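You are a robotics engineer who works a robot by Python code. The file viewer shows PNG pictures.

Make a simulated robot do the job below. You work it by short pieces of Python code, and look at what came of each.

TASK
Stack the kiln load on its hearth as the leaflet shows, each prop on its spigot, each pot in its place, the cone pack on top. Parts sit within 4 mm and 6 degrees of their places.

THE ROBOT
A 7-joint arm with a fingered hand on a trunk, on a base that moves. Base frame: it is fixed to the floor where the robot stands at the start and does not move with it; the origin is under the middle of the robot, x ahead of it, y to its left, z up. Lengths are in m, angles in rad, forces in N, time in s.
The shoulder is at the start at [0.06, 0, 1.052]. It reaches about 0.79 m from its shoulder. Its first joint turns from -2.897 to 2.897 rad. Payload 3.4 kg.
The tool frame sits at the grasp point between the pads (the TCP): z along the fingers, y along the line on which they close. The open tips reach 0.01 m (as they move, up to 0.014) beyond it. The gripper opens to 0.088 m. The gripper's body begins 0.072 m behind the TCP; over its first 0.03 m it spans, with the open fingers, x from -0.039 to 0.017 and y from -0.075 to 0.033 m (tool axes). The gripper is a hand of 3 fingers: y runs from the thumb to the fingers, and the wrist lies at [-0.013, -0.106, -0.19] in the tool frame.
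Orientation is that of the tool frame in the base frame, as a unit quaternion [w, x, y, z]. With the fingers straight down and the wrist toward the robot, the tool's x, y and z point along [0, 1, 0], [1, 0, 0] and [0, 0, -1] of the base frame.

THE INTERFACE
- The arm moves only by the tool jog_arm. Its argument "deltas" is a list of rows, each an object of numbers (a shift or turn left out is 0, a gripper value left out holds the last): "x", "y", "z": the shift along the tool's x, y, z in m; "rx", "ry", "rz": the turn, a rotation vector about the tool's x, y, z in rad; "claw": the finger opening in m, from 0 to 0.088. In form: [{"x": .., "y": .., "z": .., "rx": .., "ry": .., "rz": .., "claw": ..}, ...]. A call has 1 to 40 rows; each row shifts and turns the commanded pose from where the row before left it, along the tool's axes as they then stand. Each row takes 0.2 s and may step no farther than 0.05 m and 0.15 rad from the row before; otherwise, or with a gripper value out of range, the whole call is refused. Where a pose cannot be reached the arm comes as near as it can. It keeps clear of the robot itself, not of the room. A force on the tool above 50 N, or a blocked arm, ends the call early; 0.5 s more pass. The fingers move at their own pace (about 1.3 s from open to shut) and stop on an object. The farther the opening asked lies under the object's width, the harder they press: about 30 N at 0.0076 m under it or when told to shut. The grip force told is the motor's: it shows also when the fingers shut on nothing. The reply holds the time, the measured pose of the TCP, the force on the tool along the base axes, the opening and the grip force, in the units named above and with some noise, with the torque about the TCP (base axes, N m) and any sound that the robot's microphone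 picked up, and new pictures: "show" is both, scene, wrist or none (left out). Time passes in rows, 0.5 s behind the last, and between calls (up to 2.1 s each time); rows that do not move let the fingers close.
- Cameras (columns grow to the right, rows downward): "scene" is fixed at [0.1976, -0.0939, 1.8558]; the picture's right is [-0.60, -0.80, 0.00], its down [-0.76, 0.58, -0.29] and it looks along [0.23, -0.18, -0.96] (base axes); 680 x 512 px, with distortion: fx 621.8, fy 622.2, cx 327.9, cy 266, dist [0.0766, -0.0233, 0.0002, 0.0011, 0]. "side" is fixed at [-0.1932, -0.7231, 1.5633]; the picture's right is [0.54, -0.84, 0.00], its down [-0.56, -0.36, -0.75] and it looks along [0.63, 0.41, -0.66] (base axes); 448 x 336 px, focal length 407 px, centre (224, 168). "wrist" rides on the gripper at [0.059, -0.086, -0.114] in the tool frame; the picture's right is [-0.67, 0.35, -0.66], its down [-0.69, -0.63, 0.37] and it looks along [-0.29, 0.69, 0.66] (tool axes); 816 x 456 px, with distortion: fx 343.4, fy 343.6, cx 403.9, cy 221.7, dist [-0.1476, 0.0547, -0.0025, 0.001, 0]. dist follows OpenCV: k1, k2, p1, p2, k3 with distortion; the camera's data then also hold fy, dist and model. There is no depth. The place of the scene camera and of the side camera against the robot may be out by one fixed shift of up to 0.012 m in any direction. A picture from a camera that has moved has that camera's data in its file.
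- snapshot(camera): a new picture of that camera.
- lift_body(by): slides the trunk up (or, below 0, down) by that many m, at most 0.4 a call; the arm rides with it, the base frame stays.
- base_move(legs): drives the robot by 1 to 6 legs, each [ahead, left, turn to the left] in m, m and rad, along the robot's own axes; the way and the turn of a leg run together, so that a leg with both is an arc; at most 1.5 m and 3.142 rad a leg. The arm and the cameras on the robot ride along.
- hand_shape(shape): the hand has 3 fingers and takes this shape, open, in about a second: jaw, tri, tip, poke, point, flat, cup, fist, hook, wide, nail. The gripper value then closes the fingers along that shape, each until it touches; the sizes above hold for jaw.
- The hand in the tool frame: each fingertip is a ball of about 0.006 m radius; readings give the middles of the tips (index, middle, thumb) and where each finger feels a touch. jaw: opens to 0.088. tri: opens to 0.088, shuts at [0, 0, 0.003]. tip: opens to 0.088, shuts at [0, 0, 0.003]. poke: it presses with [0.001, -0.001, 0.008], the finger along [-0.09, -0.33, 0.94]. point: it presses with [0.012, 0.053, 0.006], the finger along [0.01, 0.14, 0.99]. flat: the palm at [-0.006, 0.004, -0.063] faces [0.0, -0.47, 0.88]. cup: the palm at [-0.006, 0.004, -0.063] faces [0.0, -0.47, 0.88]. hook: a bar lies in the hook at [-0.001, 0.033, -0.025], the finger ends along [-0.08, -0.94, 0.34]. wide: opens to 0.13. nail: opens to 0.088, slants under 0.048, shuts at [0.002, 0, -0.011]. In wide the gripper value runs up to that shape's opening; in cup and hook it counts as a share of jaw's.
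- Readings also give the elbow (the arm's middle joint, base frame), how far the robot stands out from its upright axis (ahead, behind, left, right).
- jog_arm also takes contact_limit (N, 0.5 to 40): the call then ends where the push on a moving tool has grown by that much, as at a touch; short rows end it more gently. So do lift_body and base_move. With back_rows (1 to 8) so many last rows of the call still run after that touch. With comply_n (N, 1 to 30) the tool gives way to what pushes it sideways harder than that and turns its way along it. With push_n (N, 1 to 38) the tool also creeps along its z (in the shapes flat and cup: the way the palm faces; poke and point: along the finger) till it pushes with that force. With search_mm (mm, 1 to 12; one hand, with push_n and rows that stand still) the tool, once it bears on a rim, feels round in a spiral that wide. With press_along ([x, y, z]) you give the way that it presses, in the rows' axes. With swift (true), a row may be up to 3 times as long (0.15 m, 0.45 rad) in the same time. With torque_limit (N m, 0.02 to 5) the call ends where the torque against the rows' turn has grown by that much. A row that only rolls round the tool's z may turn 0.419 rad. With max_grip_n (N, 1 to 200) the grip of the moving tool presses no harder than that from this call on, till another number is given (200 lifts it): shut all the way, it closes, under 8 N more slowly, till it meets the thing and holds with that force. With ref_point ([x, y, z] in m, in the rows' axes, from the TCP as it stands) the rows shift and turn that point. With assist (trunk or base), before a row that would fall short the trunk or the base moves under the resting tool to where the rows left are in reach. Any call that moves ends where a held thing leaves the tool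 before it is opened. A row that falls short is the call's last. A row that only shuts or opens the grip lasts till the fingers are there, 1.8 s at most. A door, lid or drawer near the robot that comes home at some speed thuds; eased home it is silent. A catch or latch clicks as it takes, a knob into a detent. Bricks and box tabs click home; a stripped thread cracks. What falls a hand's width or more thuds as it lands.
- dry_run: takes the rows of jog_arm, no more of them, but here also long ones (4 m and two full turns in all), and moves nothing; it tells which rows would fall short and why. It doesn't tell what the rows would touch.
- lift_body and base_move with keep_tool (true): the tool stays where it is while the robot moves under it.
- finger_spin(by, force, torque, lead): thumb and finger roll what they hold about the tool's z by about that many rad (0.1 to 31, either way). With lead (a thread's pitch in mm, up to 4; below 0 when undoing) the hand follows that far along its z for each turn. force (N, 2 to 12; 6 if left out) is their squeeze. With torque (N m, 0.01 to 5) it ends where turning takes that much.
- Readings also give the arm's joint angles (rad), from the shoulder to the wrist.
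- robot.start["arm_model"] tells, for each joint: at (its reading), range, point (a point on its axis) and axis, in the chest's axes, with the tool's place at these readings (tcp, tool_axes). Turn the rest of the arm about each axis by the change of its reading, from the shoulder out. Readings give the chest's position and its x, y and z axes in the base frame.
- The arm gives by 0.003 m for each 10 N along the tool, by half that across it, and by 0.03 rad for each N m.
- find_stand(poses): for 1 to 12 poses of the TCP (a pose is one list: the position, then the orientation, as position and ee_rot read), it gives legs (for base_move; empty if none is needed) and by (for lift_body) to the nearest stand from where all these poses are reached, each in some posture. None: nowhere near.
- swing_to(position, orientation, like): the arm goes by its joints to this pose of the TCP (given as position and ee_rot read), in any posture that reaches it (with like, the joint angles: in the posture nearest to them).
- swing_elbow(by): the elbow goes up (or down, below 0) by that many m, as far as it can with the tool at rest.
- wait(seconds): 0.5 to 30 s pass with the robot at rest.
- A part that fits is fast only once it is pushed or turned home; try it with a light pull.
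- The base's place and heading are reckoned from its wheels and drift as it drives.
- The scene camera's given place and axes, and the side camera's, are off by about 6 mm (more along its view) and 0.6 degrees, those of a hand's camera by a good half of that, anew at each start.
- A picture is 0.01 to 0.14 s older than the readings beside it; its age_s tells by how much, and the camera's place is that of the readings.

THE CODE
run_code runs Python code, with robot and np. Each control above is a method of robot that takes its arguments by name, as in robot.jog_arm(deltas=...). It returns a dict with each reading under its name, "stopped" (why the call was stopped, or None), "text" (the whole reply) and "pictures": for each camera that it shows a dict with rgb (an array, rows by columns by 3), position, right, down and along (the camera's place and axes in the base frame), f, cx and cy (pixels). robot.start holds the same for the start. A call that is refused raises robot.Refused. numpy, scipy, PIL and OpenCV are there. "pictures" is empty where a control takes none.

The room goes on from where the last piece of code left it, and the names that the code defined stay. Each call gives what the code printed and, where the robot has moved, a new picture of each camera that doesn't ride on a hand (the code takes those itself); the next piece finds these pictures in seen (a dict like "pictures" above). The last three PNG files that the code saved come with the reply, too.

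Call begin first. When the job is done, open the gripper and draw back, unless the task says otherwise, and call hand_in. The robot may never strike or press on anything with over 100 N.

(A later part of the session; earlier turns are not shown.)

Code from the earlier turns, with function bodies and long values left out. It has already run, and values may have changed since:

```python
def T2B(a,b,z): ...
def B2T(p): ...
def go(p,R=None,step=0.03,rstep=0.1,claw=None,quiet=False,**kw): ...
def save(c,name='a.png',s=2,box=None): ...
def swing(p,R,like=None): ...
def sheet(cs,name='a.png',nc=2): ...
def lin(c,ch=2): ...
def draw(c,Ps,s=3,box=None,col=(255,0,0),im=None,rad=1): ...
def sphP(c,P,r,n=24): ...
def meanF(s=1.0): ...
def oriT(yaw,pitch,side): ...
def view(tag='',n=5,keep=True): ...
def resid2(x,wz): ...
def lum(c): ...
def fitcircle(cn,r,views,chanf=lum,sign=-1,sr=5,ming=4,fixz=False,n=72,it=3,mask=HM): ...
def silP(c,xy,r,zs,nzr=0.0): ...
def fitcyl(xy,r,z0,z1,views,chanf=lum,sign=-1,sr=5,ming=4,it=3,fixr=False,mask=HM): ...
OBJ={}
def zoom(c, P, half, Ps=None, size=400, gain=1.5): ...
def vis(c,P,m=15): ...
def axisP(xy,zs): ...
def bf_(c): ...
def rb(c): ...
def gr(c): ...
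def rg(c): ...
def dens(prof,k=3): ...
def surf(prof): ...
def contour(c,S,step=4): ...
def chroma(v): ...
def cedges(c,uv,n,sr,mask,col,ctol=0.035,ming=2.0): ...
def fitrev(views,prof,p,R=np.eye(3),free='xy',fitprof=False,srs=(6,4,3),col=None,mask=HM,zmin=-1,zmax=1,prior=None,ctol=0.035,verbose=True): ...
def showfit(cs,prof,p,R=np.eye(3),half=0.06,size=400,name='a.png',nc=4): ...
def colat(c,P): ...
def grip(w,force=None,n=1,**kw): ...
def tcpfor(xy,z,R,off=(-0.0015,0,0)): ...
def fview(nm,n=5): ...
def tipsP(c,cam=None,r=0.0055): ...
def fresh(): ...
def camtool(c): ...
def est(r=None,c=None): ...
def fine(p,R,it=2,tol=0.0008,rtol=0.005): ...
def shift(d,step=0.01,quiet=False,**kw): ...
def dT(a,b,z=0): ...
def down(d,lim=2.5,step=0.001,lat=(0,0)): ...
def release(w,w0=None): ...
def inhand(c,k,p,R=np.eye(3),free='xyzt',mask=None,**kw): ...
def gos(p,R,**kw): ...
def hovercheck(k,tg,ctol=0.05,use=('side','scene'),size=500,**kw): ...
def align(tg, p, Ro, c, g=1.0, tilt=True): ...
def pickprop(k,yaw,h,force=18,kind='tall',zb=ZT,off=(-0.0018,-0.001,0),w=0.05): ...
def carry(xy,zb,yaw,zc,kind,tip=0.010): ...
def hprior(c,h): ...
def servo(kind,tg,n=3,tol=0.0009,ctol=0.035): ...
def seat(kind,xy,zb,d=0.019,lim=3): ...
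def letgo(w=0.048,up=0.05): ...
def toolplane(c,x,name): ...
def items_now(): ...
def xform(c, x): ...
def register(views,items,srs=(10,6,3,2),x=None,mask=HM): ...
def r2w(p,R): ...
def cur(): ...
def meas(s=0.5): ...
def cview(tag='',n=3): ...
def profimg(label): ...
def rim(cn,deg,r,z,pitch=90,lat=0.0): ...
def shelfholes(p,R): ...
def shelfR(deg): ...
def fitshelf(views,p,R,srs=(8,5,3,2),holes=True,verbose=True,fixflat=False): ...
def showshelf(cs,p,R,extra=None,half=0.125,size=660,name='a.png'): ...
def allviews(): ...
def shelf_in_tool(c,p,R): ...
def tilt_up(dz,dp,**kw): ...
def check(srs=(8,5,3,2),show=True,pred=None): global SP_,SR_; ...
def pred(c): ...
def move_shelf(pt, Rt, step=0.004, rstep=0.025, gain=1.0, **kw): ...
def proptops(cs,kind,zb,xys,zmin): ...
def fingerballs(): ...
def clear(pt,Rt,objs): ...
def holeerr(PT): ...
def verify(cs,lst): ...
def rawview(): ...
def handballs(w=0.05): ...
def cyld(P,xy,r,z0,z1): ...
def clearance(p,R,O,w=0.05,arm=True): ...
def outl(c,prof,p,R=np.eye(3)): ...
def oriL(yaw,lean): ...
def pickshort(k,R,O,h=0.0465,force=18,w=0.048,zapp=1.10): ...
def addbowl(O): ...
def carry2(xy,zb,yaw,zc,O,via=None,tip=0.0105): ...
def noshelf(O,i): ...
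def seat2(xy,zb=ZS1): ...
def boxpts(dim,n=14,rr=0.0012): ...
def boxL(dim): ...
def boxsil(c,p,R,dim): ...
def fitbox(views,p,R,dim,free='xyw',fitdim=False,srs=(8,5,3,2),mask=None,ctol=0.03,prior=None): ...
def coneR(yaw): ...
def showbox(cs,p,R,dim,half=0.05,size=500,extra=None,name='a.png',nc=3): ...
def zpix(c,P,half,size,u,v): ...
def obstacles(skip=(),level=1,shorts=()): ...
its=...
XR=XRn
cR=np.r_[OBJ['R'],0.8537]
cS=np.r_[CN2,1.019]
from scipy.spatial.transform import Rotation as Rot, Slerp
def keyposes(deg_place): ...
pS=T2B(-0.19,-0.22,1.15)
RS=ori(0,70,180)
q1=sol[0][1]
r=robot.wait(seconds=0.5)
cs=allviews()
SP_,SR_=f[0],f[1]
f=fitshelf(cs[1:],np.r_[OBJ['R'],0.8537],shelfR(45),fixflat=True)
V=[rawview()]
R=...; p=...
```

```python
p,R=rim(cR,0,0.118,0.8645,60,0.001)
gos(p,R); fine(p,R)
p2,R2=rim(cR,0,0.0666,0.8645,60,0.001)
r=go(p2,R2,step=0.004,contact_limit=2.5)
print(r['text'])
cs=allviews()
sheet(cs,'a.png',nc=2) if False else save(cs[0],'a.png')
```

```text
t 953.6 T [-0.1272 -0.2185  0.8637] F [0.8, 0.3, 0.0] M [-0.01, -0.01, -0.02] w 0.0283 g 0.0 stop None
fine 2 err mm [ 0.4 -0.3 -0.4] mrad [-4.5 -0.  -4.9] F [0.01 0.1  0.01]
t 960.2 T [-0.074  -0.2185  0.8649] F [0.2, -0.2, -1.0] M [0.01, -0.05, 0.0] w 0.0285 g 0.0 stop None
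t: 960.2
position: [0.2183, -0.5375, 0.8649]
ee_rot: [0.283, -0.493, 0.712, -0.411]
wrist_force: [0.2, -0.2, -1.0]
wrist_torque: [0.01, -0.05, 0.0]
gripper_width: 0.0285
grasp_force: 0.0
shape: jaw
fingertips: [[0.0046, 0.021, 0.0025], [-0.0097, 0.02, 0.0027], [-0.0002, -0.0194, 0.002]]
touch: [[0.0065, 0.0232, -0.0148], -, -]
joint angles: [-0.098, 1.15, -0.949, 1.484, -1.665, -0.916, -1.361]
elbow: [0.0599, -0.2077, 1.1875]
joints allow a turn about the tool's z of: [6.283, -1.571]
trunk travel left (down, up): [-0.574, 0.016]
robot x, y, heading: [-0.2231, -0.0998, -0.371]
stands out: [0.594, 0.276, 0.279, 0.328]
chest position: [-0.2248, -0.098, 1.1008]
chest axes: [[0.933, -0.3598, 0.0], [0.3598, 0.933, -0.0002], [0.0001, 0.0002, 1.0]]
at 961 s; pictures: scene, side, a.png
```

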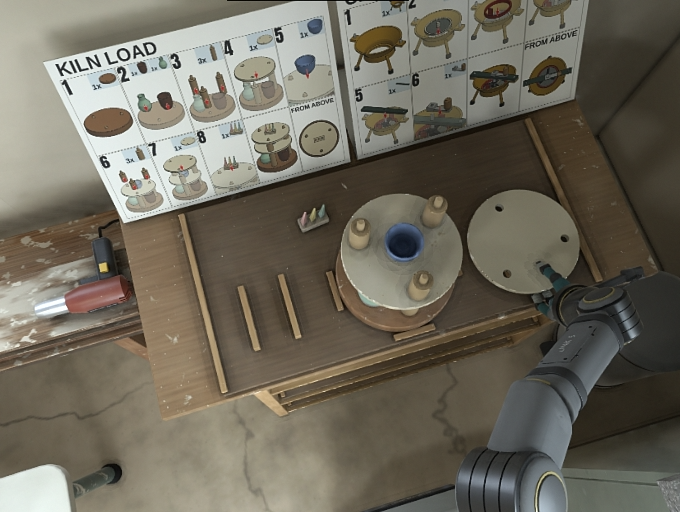

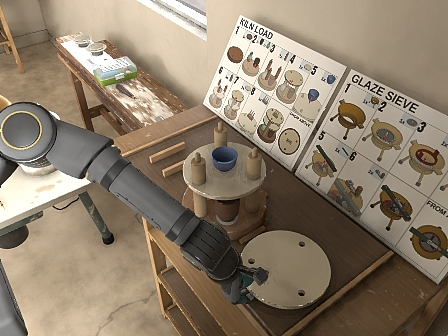

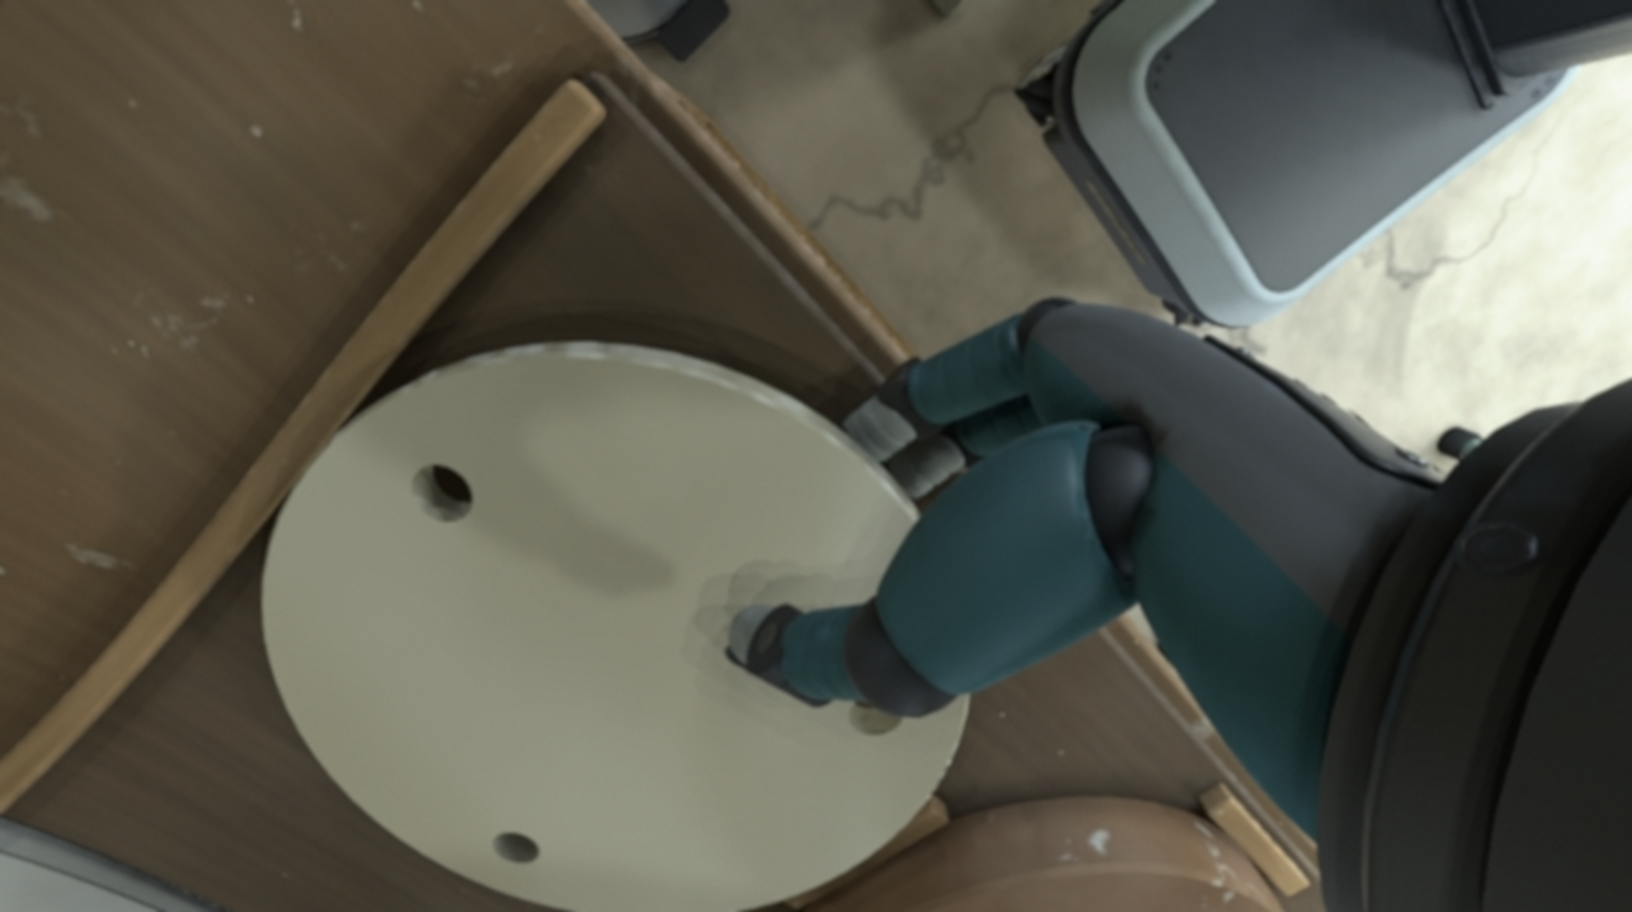

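```python
shift(np.array([0,0,0.0012]))
r=grip(0,10)
print(r['text'] if isinstance(r,dict) else r)
r=shift(dT(-0.033,0,0),step=0.003,contact_limit=8)
print(r['text'] if isinstance(r,dict) else r)
cs=allviews()
SP_,SR_=fitshelf(cs,cR+dT(-0.033,0,0),shelfR(45))
showshelf(cs,SP_,SR_)
```

```text
t 961.5 T [-0.0745 -0.2181  0.8661] F [-0.5, -0.1, -2.3] M [0.01, -0.01, 0.02] w 0.0292 g 0.1 stop None
t 963.7 T [-0.0743 -0.2183  0.8663] F [-1.3, -0.1, 1.0] M [-0.06, -0.11, 0.02] w 0.0129 g 10.1 stop None
tips [[0.0051, 0.0178, 0.0028], [-0.0098, 0.019, 0.0029], [-0.0004, -0.0028, 0.0009]] [('touch', [[0.0059, 0.0222, -0.0151], [-0.0097, 0.0142, 0.0004], [-0.0003, 0.0016, 0.0034]])]
t: 963.7
position: [0.2181, -0.5372, 0.8663]
ee_rot: [0.285, -0.491, 0.711, -0.415]
wrist_force: [-1.3, -0.1, 1.0]
mean force: [-0.61, 0.12, -1.34]
wrist_torque: [-0.06, -0.11, 0.02]
gripper_width: 0.0129
grasp_force: 10.1
shape: jaw
fingertips: [[0.0051, 0.0178, 0.0028], [-0.0098, 0.019, 0.0029], [-0.0004, -0.0028, 0.0009]]
touch: [[0.0059, 0.0222, -0.0151], [-0.0097, 0.0142, 0.0004], [-0.0003, 0.0016, 0.0034]]
joint angles: [-0.098, 1.145, -0.949, 1.487, -1.662, -0.915, -1.363]
elbow: [0.0599, -0.2104, 1.1896]
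joints allow a turn about the tool's z of: [6.283, -1.571]
trunk travel left (down, up): [-0.574, 0.016]
robot x, y, heading: [-0.2231, -0.0998, -0.371]
stands out: [0.585, 0.276, 0.279, 0.328]
chest position: [-0.2248, -0.0981, 1.1009]
chest axes: [[0.933, -0.3598, -0.0001], [0.3598, 0.933, -0.0001], [0.0001, 0.0001, 1.0]]
t 966.6 T [-0.1063 -0.2183  0.8653] F [1.5, 0.3, 0.3] M [-0.06, -0.18, -0.06] w 0.0123 g 10.3 stop None
t: 966.6
position: [0.1882, -0.5259, 0.8653]
ee_rot: [0.285, -0.491, 0.711, -0.415]
wrist_force: [1.5, 0.3, 0.3]
wrist_torque: [-0.06, -0.18, -0.06]
gripper_width: 0.0123
grasp_force: 10.3
shape: jaw
fingertips: [[0.0051, 0.0178, 0.0028], [-0.0102, 0.0172, 0.0027], [-0.0004, -0.0028, 0.0009]]
touch: [[0.006, 0.0218, -0.0135], [-0.0096, 0.0144, 0.0007], [-0.0005, 0.0014, 0.0025]]
joint angles: [-0.12, 1.077, -0.948, 1.644, -1.627, -0.897, -1.491]
elbow: [0.054, -0.2044, 1.2071]
joints allow a turn about the tool's z of: [6.283, -1.571]
trunk travel left (down, up): [-0.574, 0.016]
robot x, y, heading: [-0.2231, -0.0998, -0.371]
stands out: [0.553, 0.276, 0.279, 0.328]
chest position: [-0.2246, -0.0981, 1.1009]
chest axes: [[0.9331, -0.3597, -0.0003], [0.3597, 0.9331, -0.0002], [0.0003, 0.0001, 1.0]]
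shelf T [-0.0409 -0.2191  0.8545] normal [ 0.007 -0.004  1.   ] hole deg 45.0 n [208, 14, 21, 24, 200, 24, 24, 24, 17] med 0.52
at 967 s; pictures: scene, side, a.png
```

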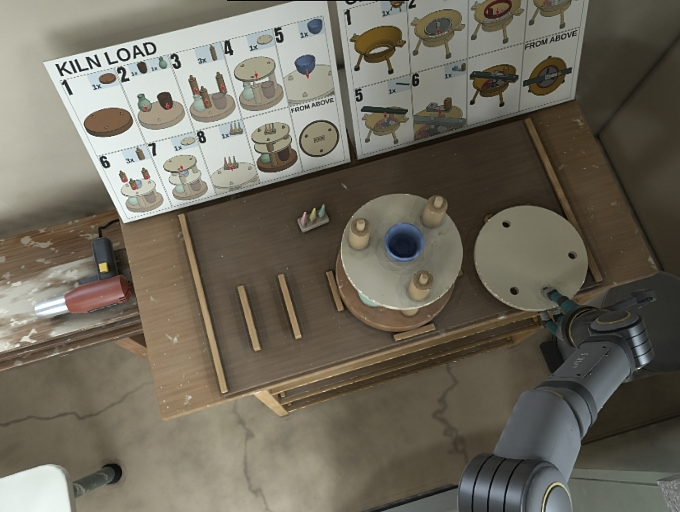

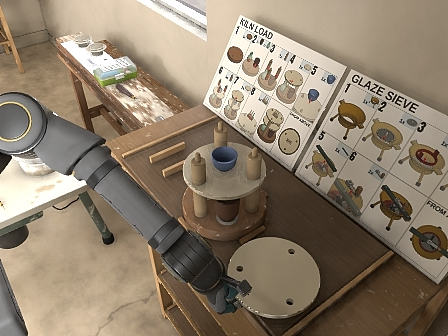

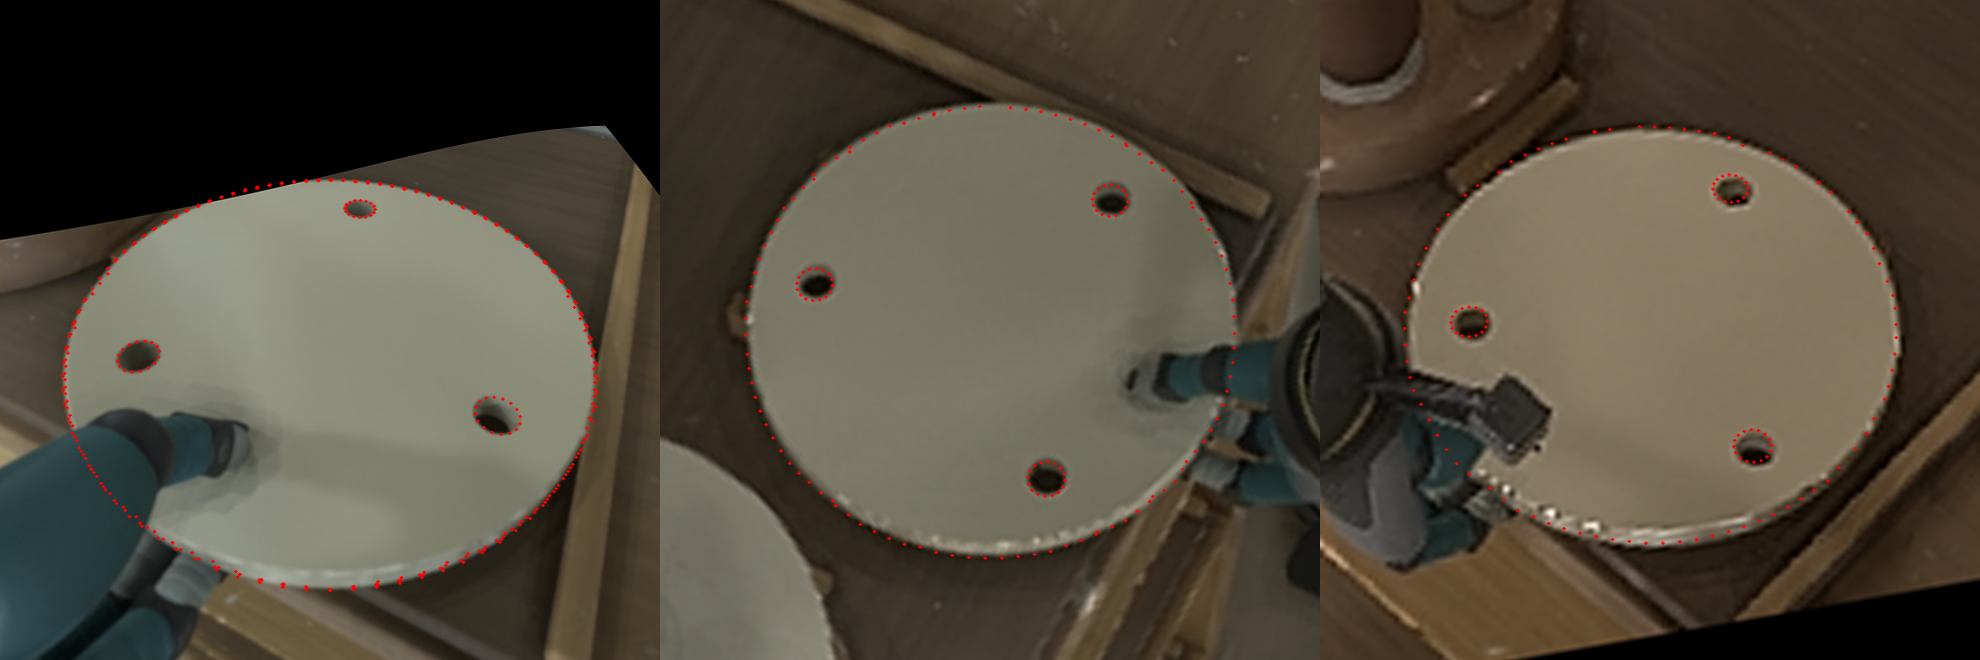

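```python
shift(dT(-0.0015,0,0),step=0.0015,contact_limit=8)
release(0.027,0.012)
shift(np.array([0,0,-0.0025]),step=0.0013)
r=shift(dT(-0.045,0,0),step=0.005,contact_limit=3)
cs=allviews()
SP_,SR_=fitshelf(cs[1:],SP_,shelfR(45),fixflat=True)
fitshelf(cs[:1],SP_,shelfR(45))
showshelf(cs,SP_,SR_)
```

```text
t 968.0 T [-0.1086 -0.2195  0.865 ] F [0.9, -1.1, -0.1] M [-0.06, -0.16, -0.04] w 0.0124 g 9.7 stop None
t 970.3 T [-0.1095 -0.2184  0.8645] F [-1.2, 0.9, -2.0] M [0.01, -0.01, 0.02] w 0.028 g 0.1 stop None
[[0.0054, 0.0198, 0.0029], [-0.0089, 0.0203, 0.0029], [-0.0005, -0.0195, 0.0027]] [[0.0058, 0.023, -0.0128], None, None]
t 971.4 T [-0.1085 -0.218   0.8637] F [-0.3, 0.3, -0.2] M [0.0, -0.02, 0.03] w 0.027 g 0.1 stop None
t 973.7 T [-0.1539 -0.2198  0.8624] F [-0.3, -0.1, -0.4] M [0.01, 0.0, 0.01] w 0.0275 g 0.1 stop None
shelf T [-0.0427 -0.2202  0.8545] normal [0. 0. 1.] hole deg 45.3 n [208, 24, 24, 24] med 0.18
shelf T [-0.0418 -0.2193  0.8542] normal [-0.003 -0.005  1.   ] hole deg 45.0 n [175, 24, 23] med 0.32
at 974 s; pictures: scene, side, a.png
```

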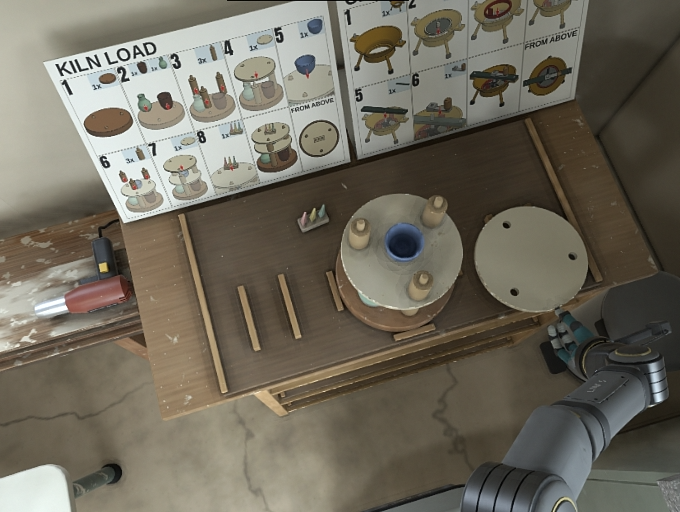

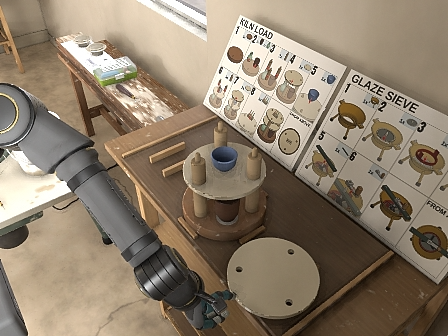

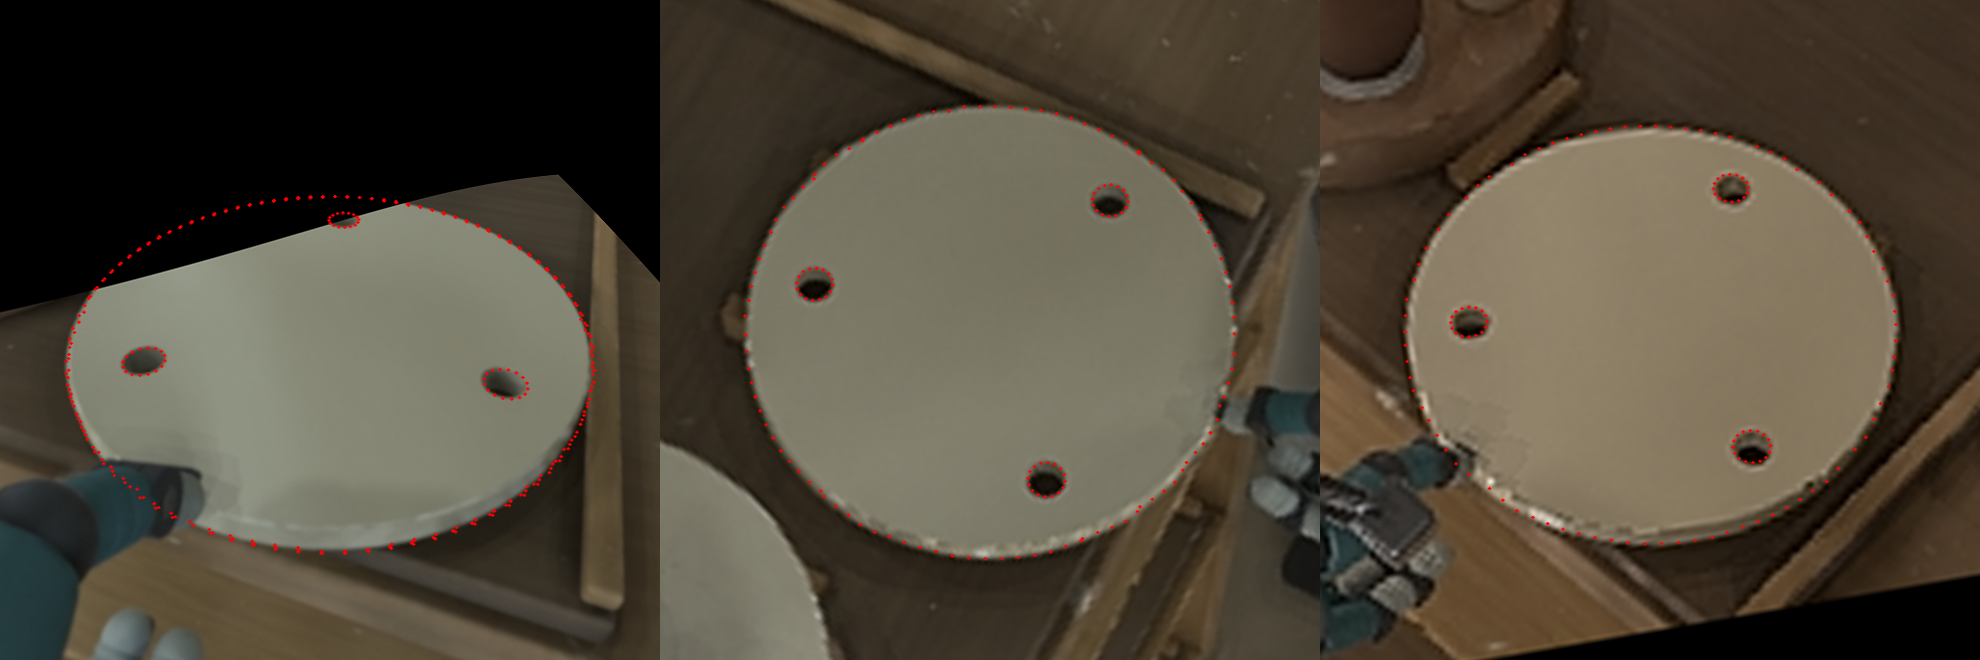

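```python
cG=T2B(-0.0421,-0.2196,0.854)
DG=-6
p,R=rim(cG,DG,0.116,0.860,72,0.0015)
gos(p,R,claw=0.018)
p,R=rim(cG,DG,0.112,0.860,72,0.0015)
fine(p,R)
c=cview(); fitshelf([c],SP_,shelfR(45))
p2,R2=rim(cG,DG,0.0655,0.860,72,0.0015)
r=go(p2,R2,step=0.004,contact_limit=2.5)
print(r['text'])
c=cview(); fitshelf([c],SP_,shelfR(45)); save(c,'a.png')
```

```text
t 975.5 T [-0.1579 -0.2318  0.8596] F [0.0, -0.7, 0.1] M [0.01, -0.01, -0.02] w 0.0179 g 0.1 stop None
fine 2 err mm [ 0.4 -0.2  0.7] mrad [-4.4  1.6 -0.4] F [-0.18  0.06 -0.14]
shelf T [-0.0431 -0.219   0.853 ] normal [-0.  0.  1.] hole deg 45.1 n [213, 24, 24, 24] med 0.18
t 981.7 T [-0.105  -0.2265  0.8608] F [0.2, 0.0, 0.2] M [0.01, -0.03, -0.02] w 0.0171 g 0.1 stop None
t: 981.7
position: [0.1865, -0.5341, 0.8608]
ee_rot: [0.357, -0.495, 0.641, -0.465]
wrist_force: [0.2, 0.0, 0.2]
wrist_torque: [0.01, -0.03, -0.02]
gripper_width: 0.0171
grasp_force: 0.1
shape: jaw
fingertips: [[0.0056, 0.0149, 0.0028], [-0.0092, 0.0149, 0.004], [0.0002, -0.016, 0.0031]]
joint angles: [0.023, 1.066, -0.833, 1.689, -1.356, -0.929, -1.913]
elbow: [0.0396, -0.2315, 1.2046]
joints allow a turn about the tool's z of: [6.283, -1.396]
trunk travel left (down, up): [-0.574, 0.016]
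robot x, y, heading: [-0.2231, -0.0998, -0.371]
stands out: [0.559, 0.276, 0.279, 0.347]
chest position: [-0.2256, -0.0973, 1.1005]
chest axes: [[0.9331, -0.3597, 0.0], [0.3597, 0.9331, -0.0002], [0.0, 0.0002, 1.0]]
shelf T [-0.042  -0.2193  0.8546] normal [-0.003 -0.001  1.   ] hole deg 45.1 n [229, 24, 22, 24] med 0.27
at 982 s; pictures: scene, side, a.png
```

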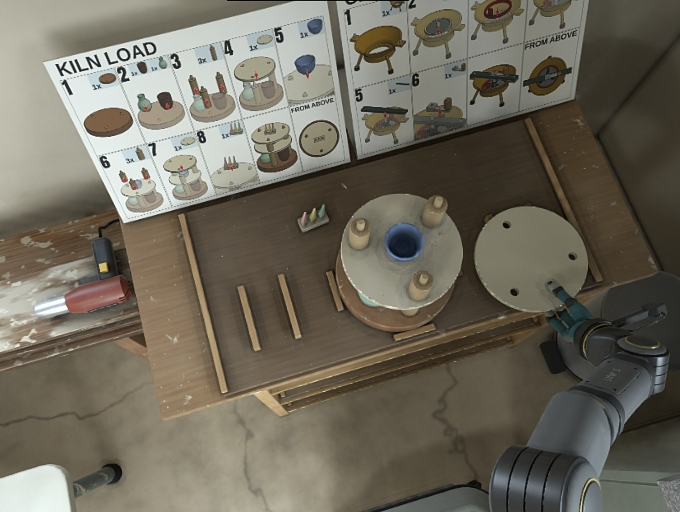

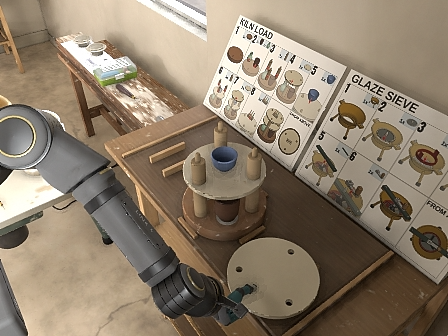

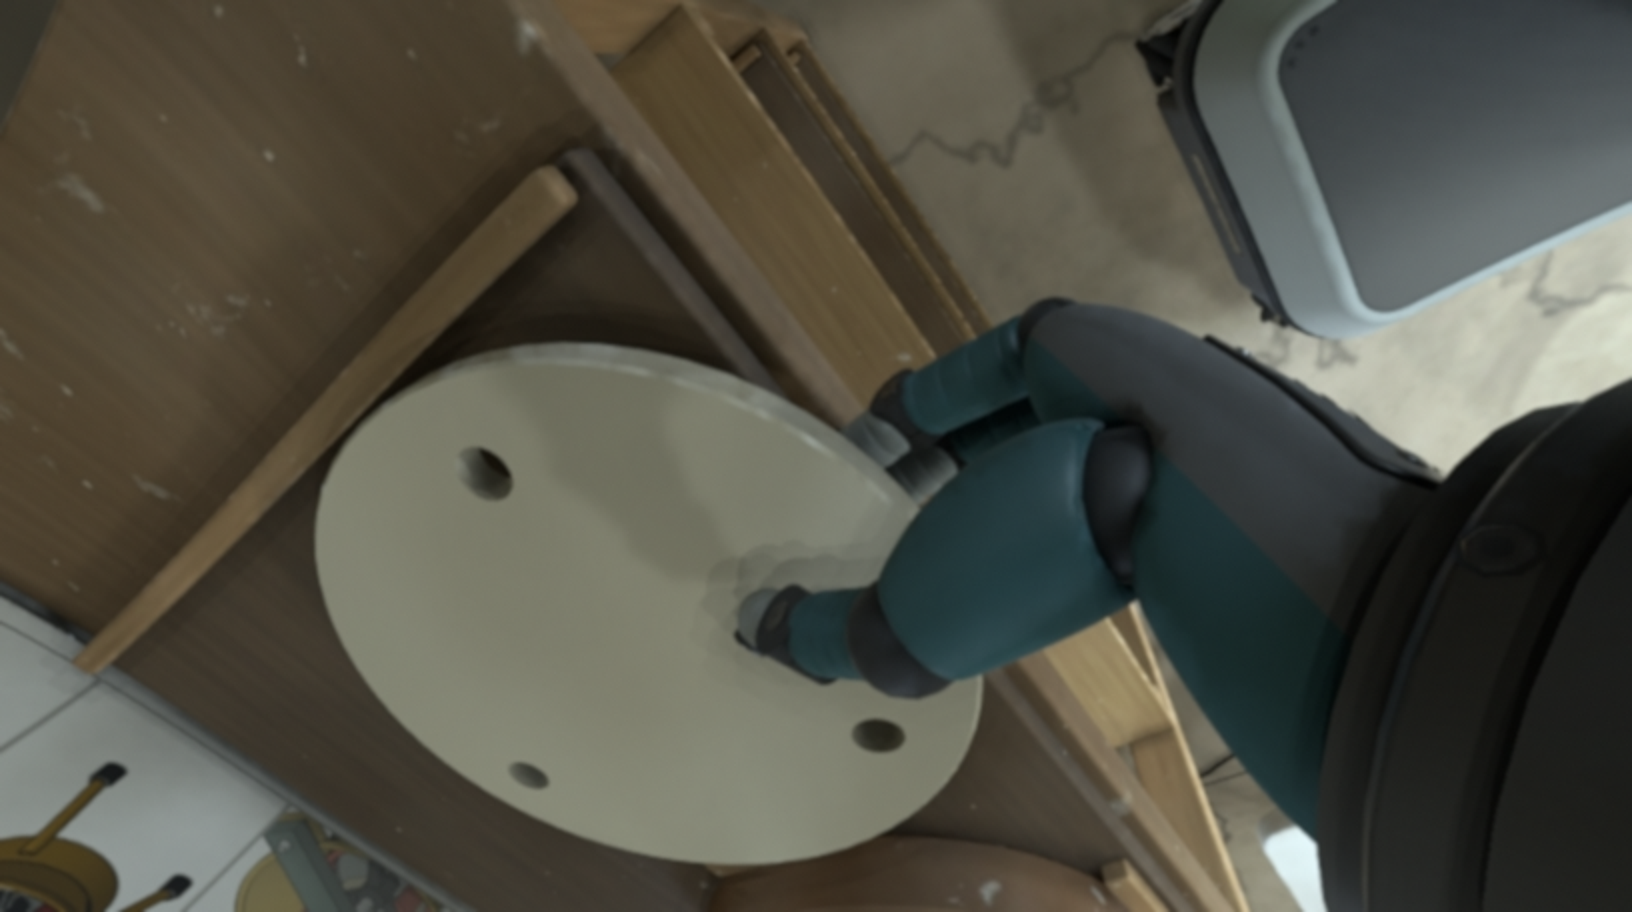

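```python
def drypath(poses):
    p0,R0=cur(); rows=[]
    for p,R in poses:
        d=R0.T@(p-p0); rv=Rot.from_matrix(R0.T@R).as_rotvec()
        rows.append(dict(x=float(d[0]),y=float(d[1]),z=float(d[2]),rx=float(rv[0]),ry=float(rv[1]),rz=float(rv[2])))
        p0,R0=p,R
    return robot.dry_run(deltas=rows)['text']
P=[rim(cG,DG,0.0655,0.871,86),rim(cG,DG,0.0655,0.885,101),rim(cG,DG,0.0655,0.93,106),rim(cG,DG,0.0655,1.11,106),rim(cS,-51,0.0655,1.11,106),rim(cS,-51,0.0655,1.02,106),rim(cS,-51,0.145,1.02,106)]
print(drypath(P))
```

```text
every row is in reach
fingertips at the last pose, as now bent (base frame): [[0.253, -0.432, 1.005], [0.247, -0.42, 1.005], [0.243, -0.432, 1.034]]
at 982 s; pictures: scene, side
```

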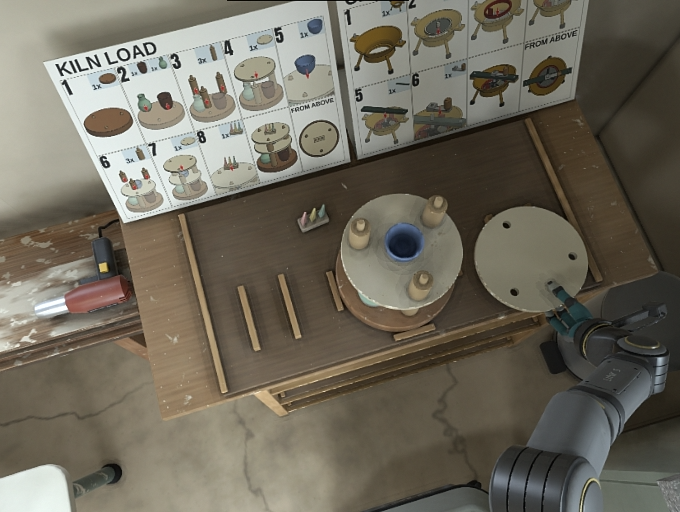

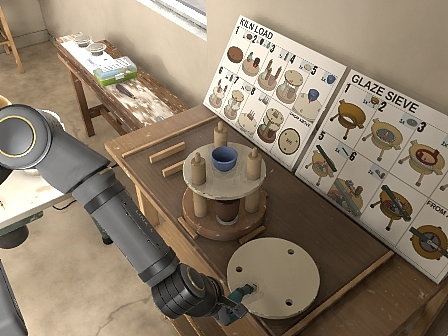

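```python
r=grip(0,8)
r=tilt_up(0.011,14)
print(r['text'] if isinstance(r,dict) else r)
x=check()
```

```text
t 983.4 T [-0.1051 -0.2271  0.8588] F [-0.9, -0.9, 0.8] M [-0.01, -0.02, 0.0] w 0.0058 g 7.6 stop None
tips [[0.0043, 0.0098, 0.0039], [-0.009, 0.0105, 0.004], [0.0001, -0.0076, 0.0025]] [('touch', [[0.005, 0.0071, 0.0034], [-0.0093, 0.0066, 0.0018], [0.0, -0.0035, 0.0031]])]
t 985.7 T [-0.1048 -0.2277  0.8698] F [0.3, -0.4, -3.0] M [-0.01, 0.07, 0.02] w 0.0056 g 7.7 stop None
pitch 85.7 F [ 0.49  0.12 -3.56] M(tool) [-0.0122 -0.0006  0.0071] [[0.0043, 0.0098, 0.0039], [-0.0089, 0.01, 0.0046], [0.0001, -0.0076, 0.0025]] [[0.0051, 0.0063, 0.0034], [-0.009, 0.0053, 0.0041], [-0.0002, -0.0041, 0.0021]]
t: 985.7
position: [0.1863, -0.5353, 0.8698]
ee_rot: [0.414, -0.448, 0.581, -0.539]
wrist_force: [0.3, -0.4, -3.0]
wrist_torque: [-0.01, 0.07, 0.02]
gripper_width: 0.0056
grasp_force: 7.7
shape: jaw
fingertips: [[0.0043, 0.0098, 0.0039], [-0.0089, 0.01, 0.0046], [0.0001, -0.0076, 0.0025]]
touch: [[0.0046, 0.0055, 0.0044], [-0.009, 0.0062, 0.0044], [0.0002, -0.0037, 0.0014]]
joint angles: [0.112, 1.059, -0.737, 1.772, -1.052, -1.038, -2.232]
elbow: [0.0312, -0.2487, 1.2067]
joints allow a turn about the tool's z of: [6.283, -1.222]
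trunk travel left (down, up): [-0.574, 0.016]
robot x, y, heading: [-0.2231, -0.0998, -0.371]
stands out: [0.554, 0.276, 0.279, 0.35]
chest position: [-0.2254, -0.0976, 1.1005]
chest axes: [[0.9331, -0.3597, -0.0002], [0.3597, 0.9331, 0.0], [0.0002, -0.0001, 1.0]]
shelf T [-0.0407 -0.2195  0.8607] normal [0.082 0.003 0.997] hole deg 45.6 n [189, 20, 24, 24, 196, 24, 24, 24, 8] med 0.28
centre in tool [-0.0018 -0.0001  0.0649] normal in tool [ 0.008 -1.     0.006] sag deg 0.3 | tcp r 0.0649 deg from hole -53.1 h -0.0005
at 988 s; pictures: scene, side, a.png
```

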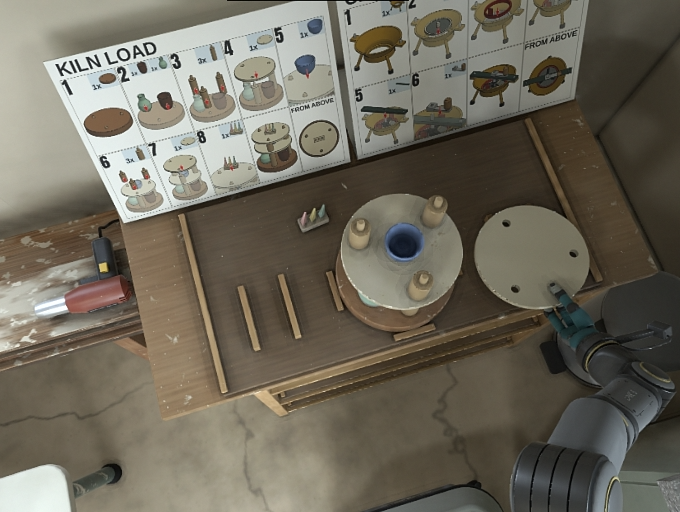

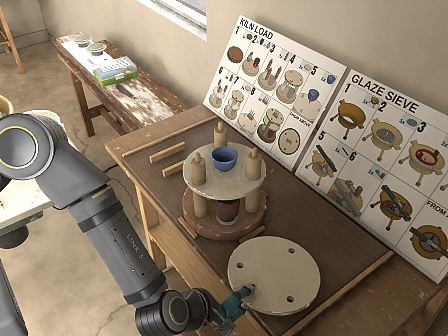

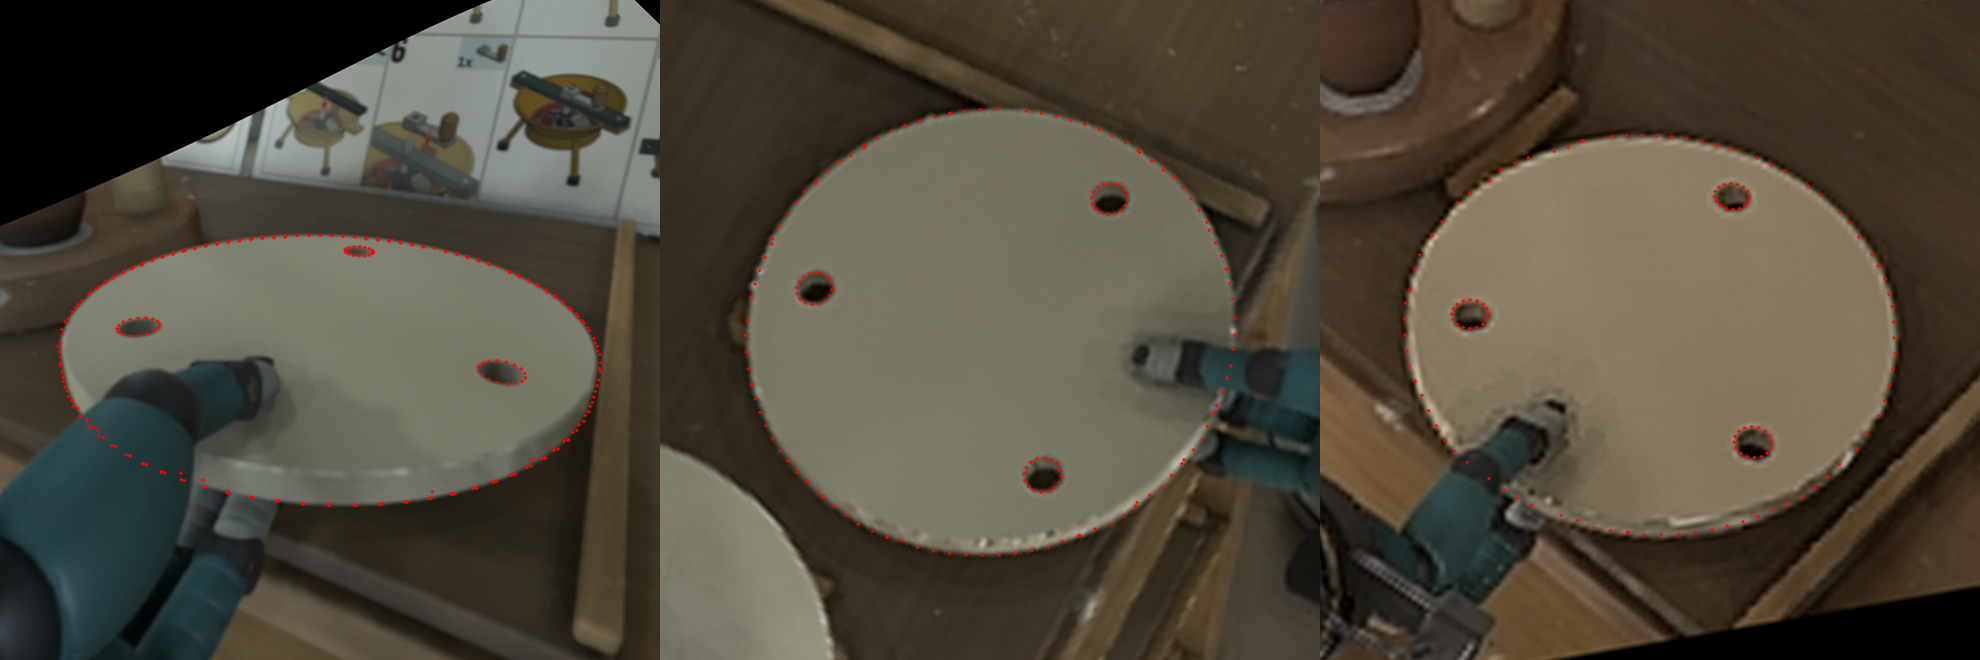

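```python
r=grip(0,200,n=3)
for i in range(3):
    r=tilt_up(0.004,5)
    x=check(show=(i==2))
```

```text
t 988.5 T [-0.1046 -0.2279  0.8696] F [1.2, -0.4, -3.8] M [0.02, 0.05, 0.03] w 0.0045 g 29.4 stop None
tips [[0.0052, 0.0078, 0.0032], [-0.0091, 0.0089, 0.0029], [-0.0008, -0.0078, 0.002]] [('touch', [[0.0051, 0.006, 0.0027], [-0.009, 0.0053, 0.0029], [-0.0004, -0.0039, 0.0019]])]
t 989.9 T [-0.1061 -0.228   0.8739] F [0.5, 0.6, -3.9] M [0.06, 0.13, -0.04] w 0.004 g 29.9 stop None
pitch 90.4 F [ 0.63 -0.2  -3.96] M(tool) [-0.1217  0.0097  0.0301] [[0.0052, 0.0078, 0.0032], [-0.0094, 0.01, 0.0029], [0.0002, -0.0074, 0.0015]] [[0.0046, 0.0057, 0.003], [-0.0102, 0.0062, 0.0023], [0.0001, -0.0049, 0.0019]]
shelf T [-0.0417 -0.2191  0.8643] normal [0.104 0.016 0.994] hole deg 46.0 n [186, 14, 24, 202, 23, 24, 24, 4] med 0.24
centre in tool [-0.0019  0.0069  0.065 ] normal in tool [ 0.    -0.994  0.112] sag deg 6.5 | tcp r 0.0654 deg from hole -53.4 h -0.0004
t 992.9 T [-0.1053 -0.2273  0.8776] F [-0.2, 0.1, -5.2] M [0.09, 0.29, 0.01] w 0.004 g 29.9 stop None
pitch 95.2 F [-0.08  0.13 -5.12] M(tool) [-0.3029 -0.0035 -0.0274] [[0.0052, 0.0078, 0.0032], [-0.009, 0.0093, 0.0037], [0.0002, -0.0074, 0.0015]] [[0.0057, 0.0062, 0.0031], [-0.0101, 0.0057, 0.0046], [0.0008, -0.0043, 0.0014]]
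shelf T [-0.041  -0.2203  0.8655] normal [0.125 0.022 0.992] hole deg 46.6 n [173, 24, 200, 24, 24, 24, 4] med 0.25
centre in tool [-0.0012  0.0132  0.0639] normal in tool [-0.005 -0.977  0.215] sag deg 12.4 | tcp r 0.0653 deg from hole -53.4 h -0.0008
t 996.2 T [-0.1055 -0.2277  0.881 ] F [0.5, 0.6, -5.4] M [0.06, 0.32, 0.01] w 0.004 g 29.7 stop None
pitch 100.3 F [ 0.07  0.02 -5.12] M(tool) [-0.3273 -0.0049 -0.0127] [[0.0052, 0.0078, 0.0032], [-0.0102, 0.0096, 0.0025], [0.0002, -0.0074, 0.0015]] [[0.0057, 0.0057, 0.0045], [-0.0111, 0.0056, 0.0056], [0.0004, -0.0055, 0.0005]]
shelf T [-0.0405 -0.2199  0.8742] normal [0.042 0.008 0.999] hole deg 45.7 n [166, 24, 201, 24, 24, 24, 8] med 0.28
centre in tool [-0.0019  0.0136  0.0638] normal in tool [ 0.005 -0.975  0.22 ] sag deg 12.7 | tcp r 0.0652 deg from hole -53.2 h -0.0008
at 998 s; pictures: scene, side, a.png
```

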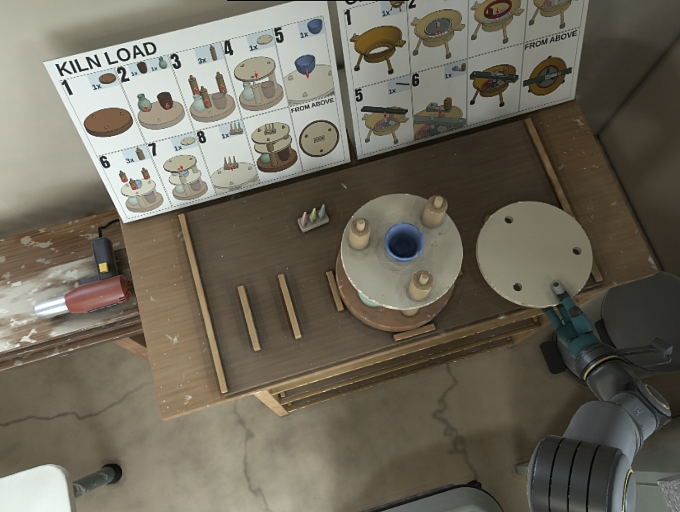

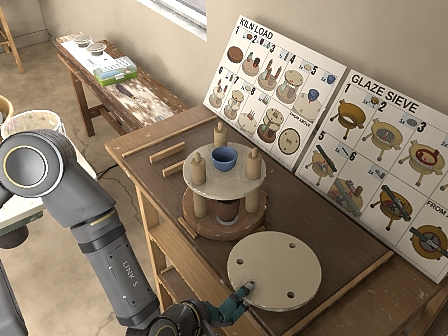

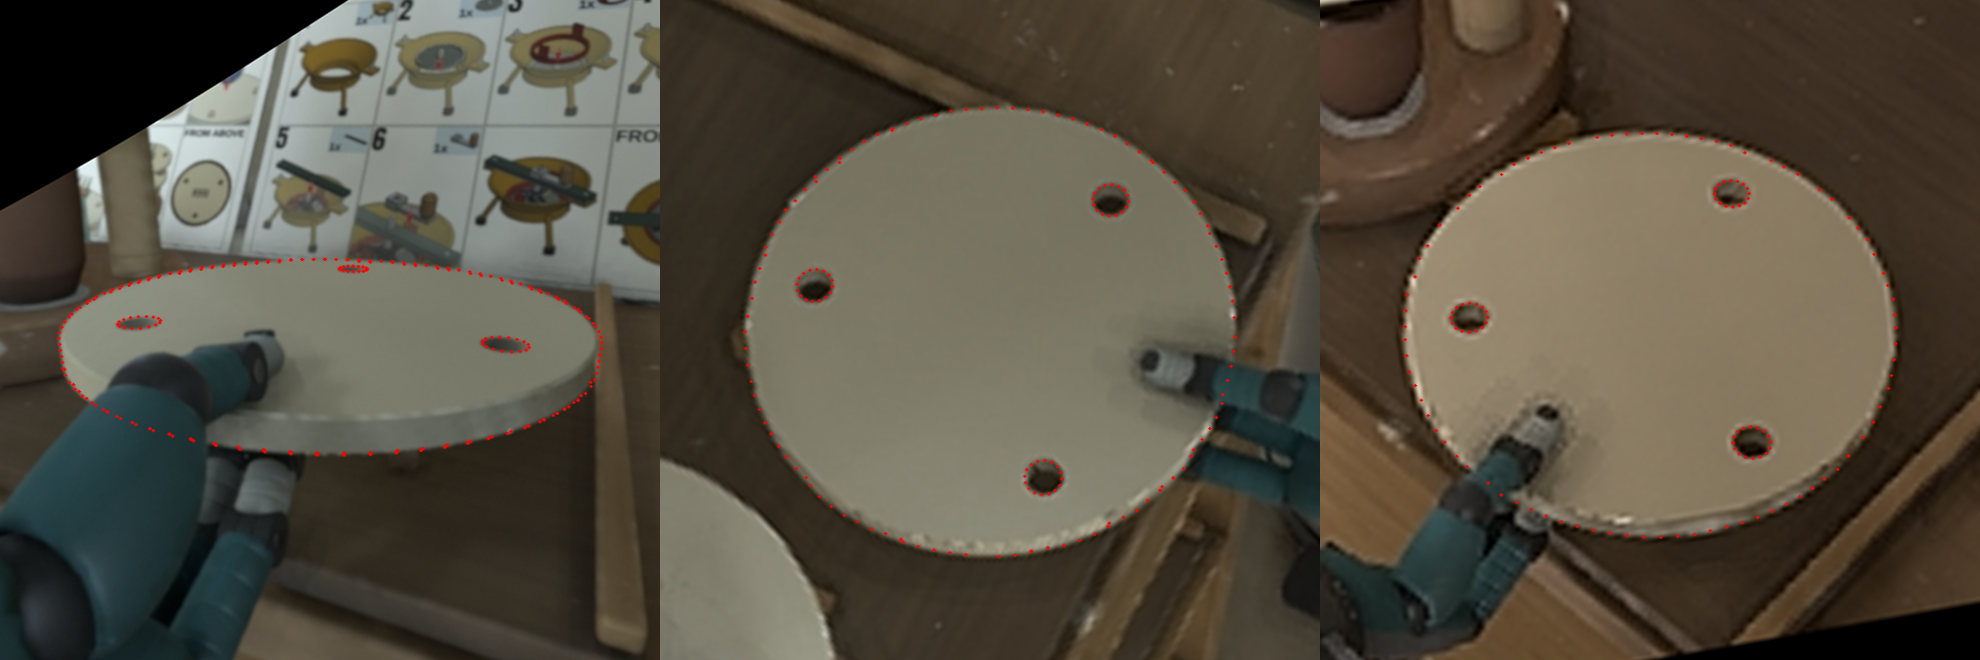

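```python
print(B2T(SP_))
move_shelf(T2B(-0.0405,-0.22,0.882),shelfR(45.5))
x=check(pred=pred,show=False)
robot.wait(seconds=4)
x=check(pred=pred)
```

```text
[-0.0405 -0.2199  0.8742]
t 999.0 T [-0.1058 -0.2267  0.8879] F [0.7, -0.2, -6.1] M [0.05, 0.33, -0.01] w 0.004 g 30.3 stop None
shelf T [-0.0409 -0.2189  0.884 ] normal [ 0.002 -0.008  1.   ] hole deg 45.3 n [159, 24, 205, 24, 24, 24, 4] med 0.36
centre in tool [-0.001   0.0136  0.0641] normal in tool [ 0.008 -0.975  0.224] sag deg 12.9 | tcp r 0.0655 deg from hole -52.5 h -0.0011
shelf T [-0.0406 -0.2209  0.884 ] normal [-0.002  0.02   1.   ] hole deg 46.6 n [156, 24, 206, 24, 24, 24, 5] med 0.34
centre in tool [0.0007 0.0136 0.0641] normal in tool [-0.021 -0.975  0.223] sag deg 12.9 | tcp r 0.0656 deg from hole -52.3 h -0.001
at 1005 s; pictures: scene, side, a.png
```

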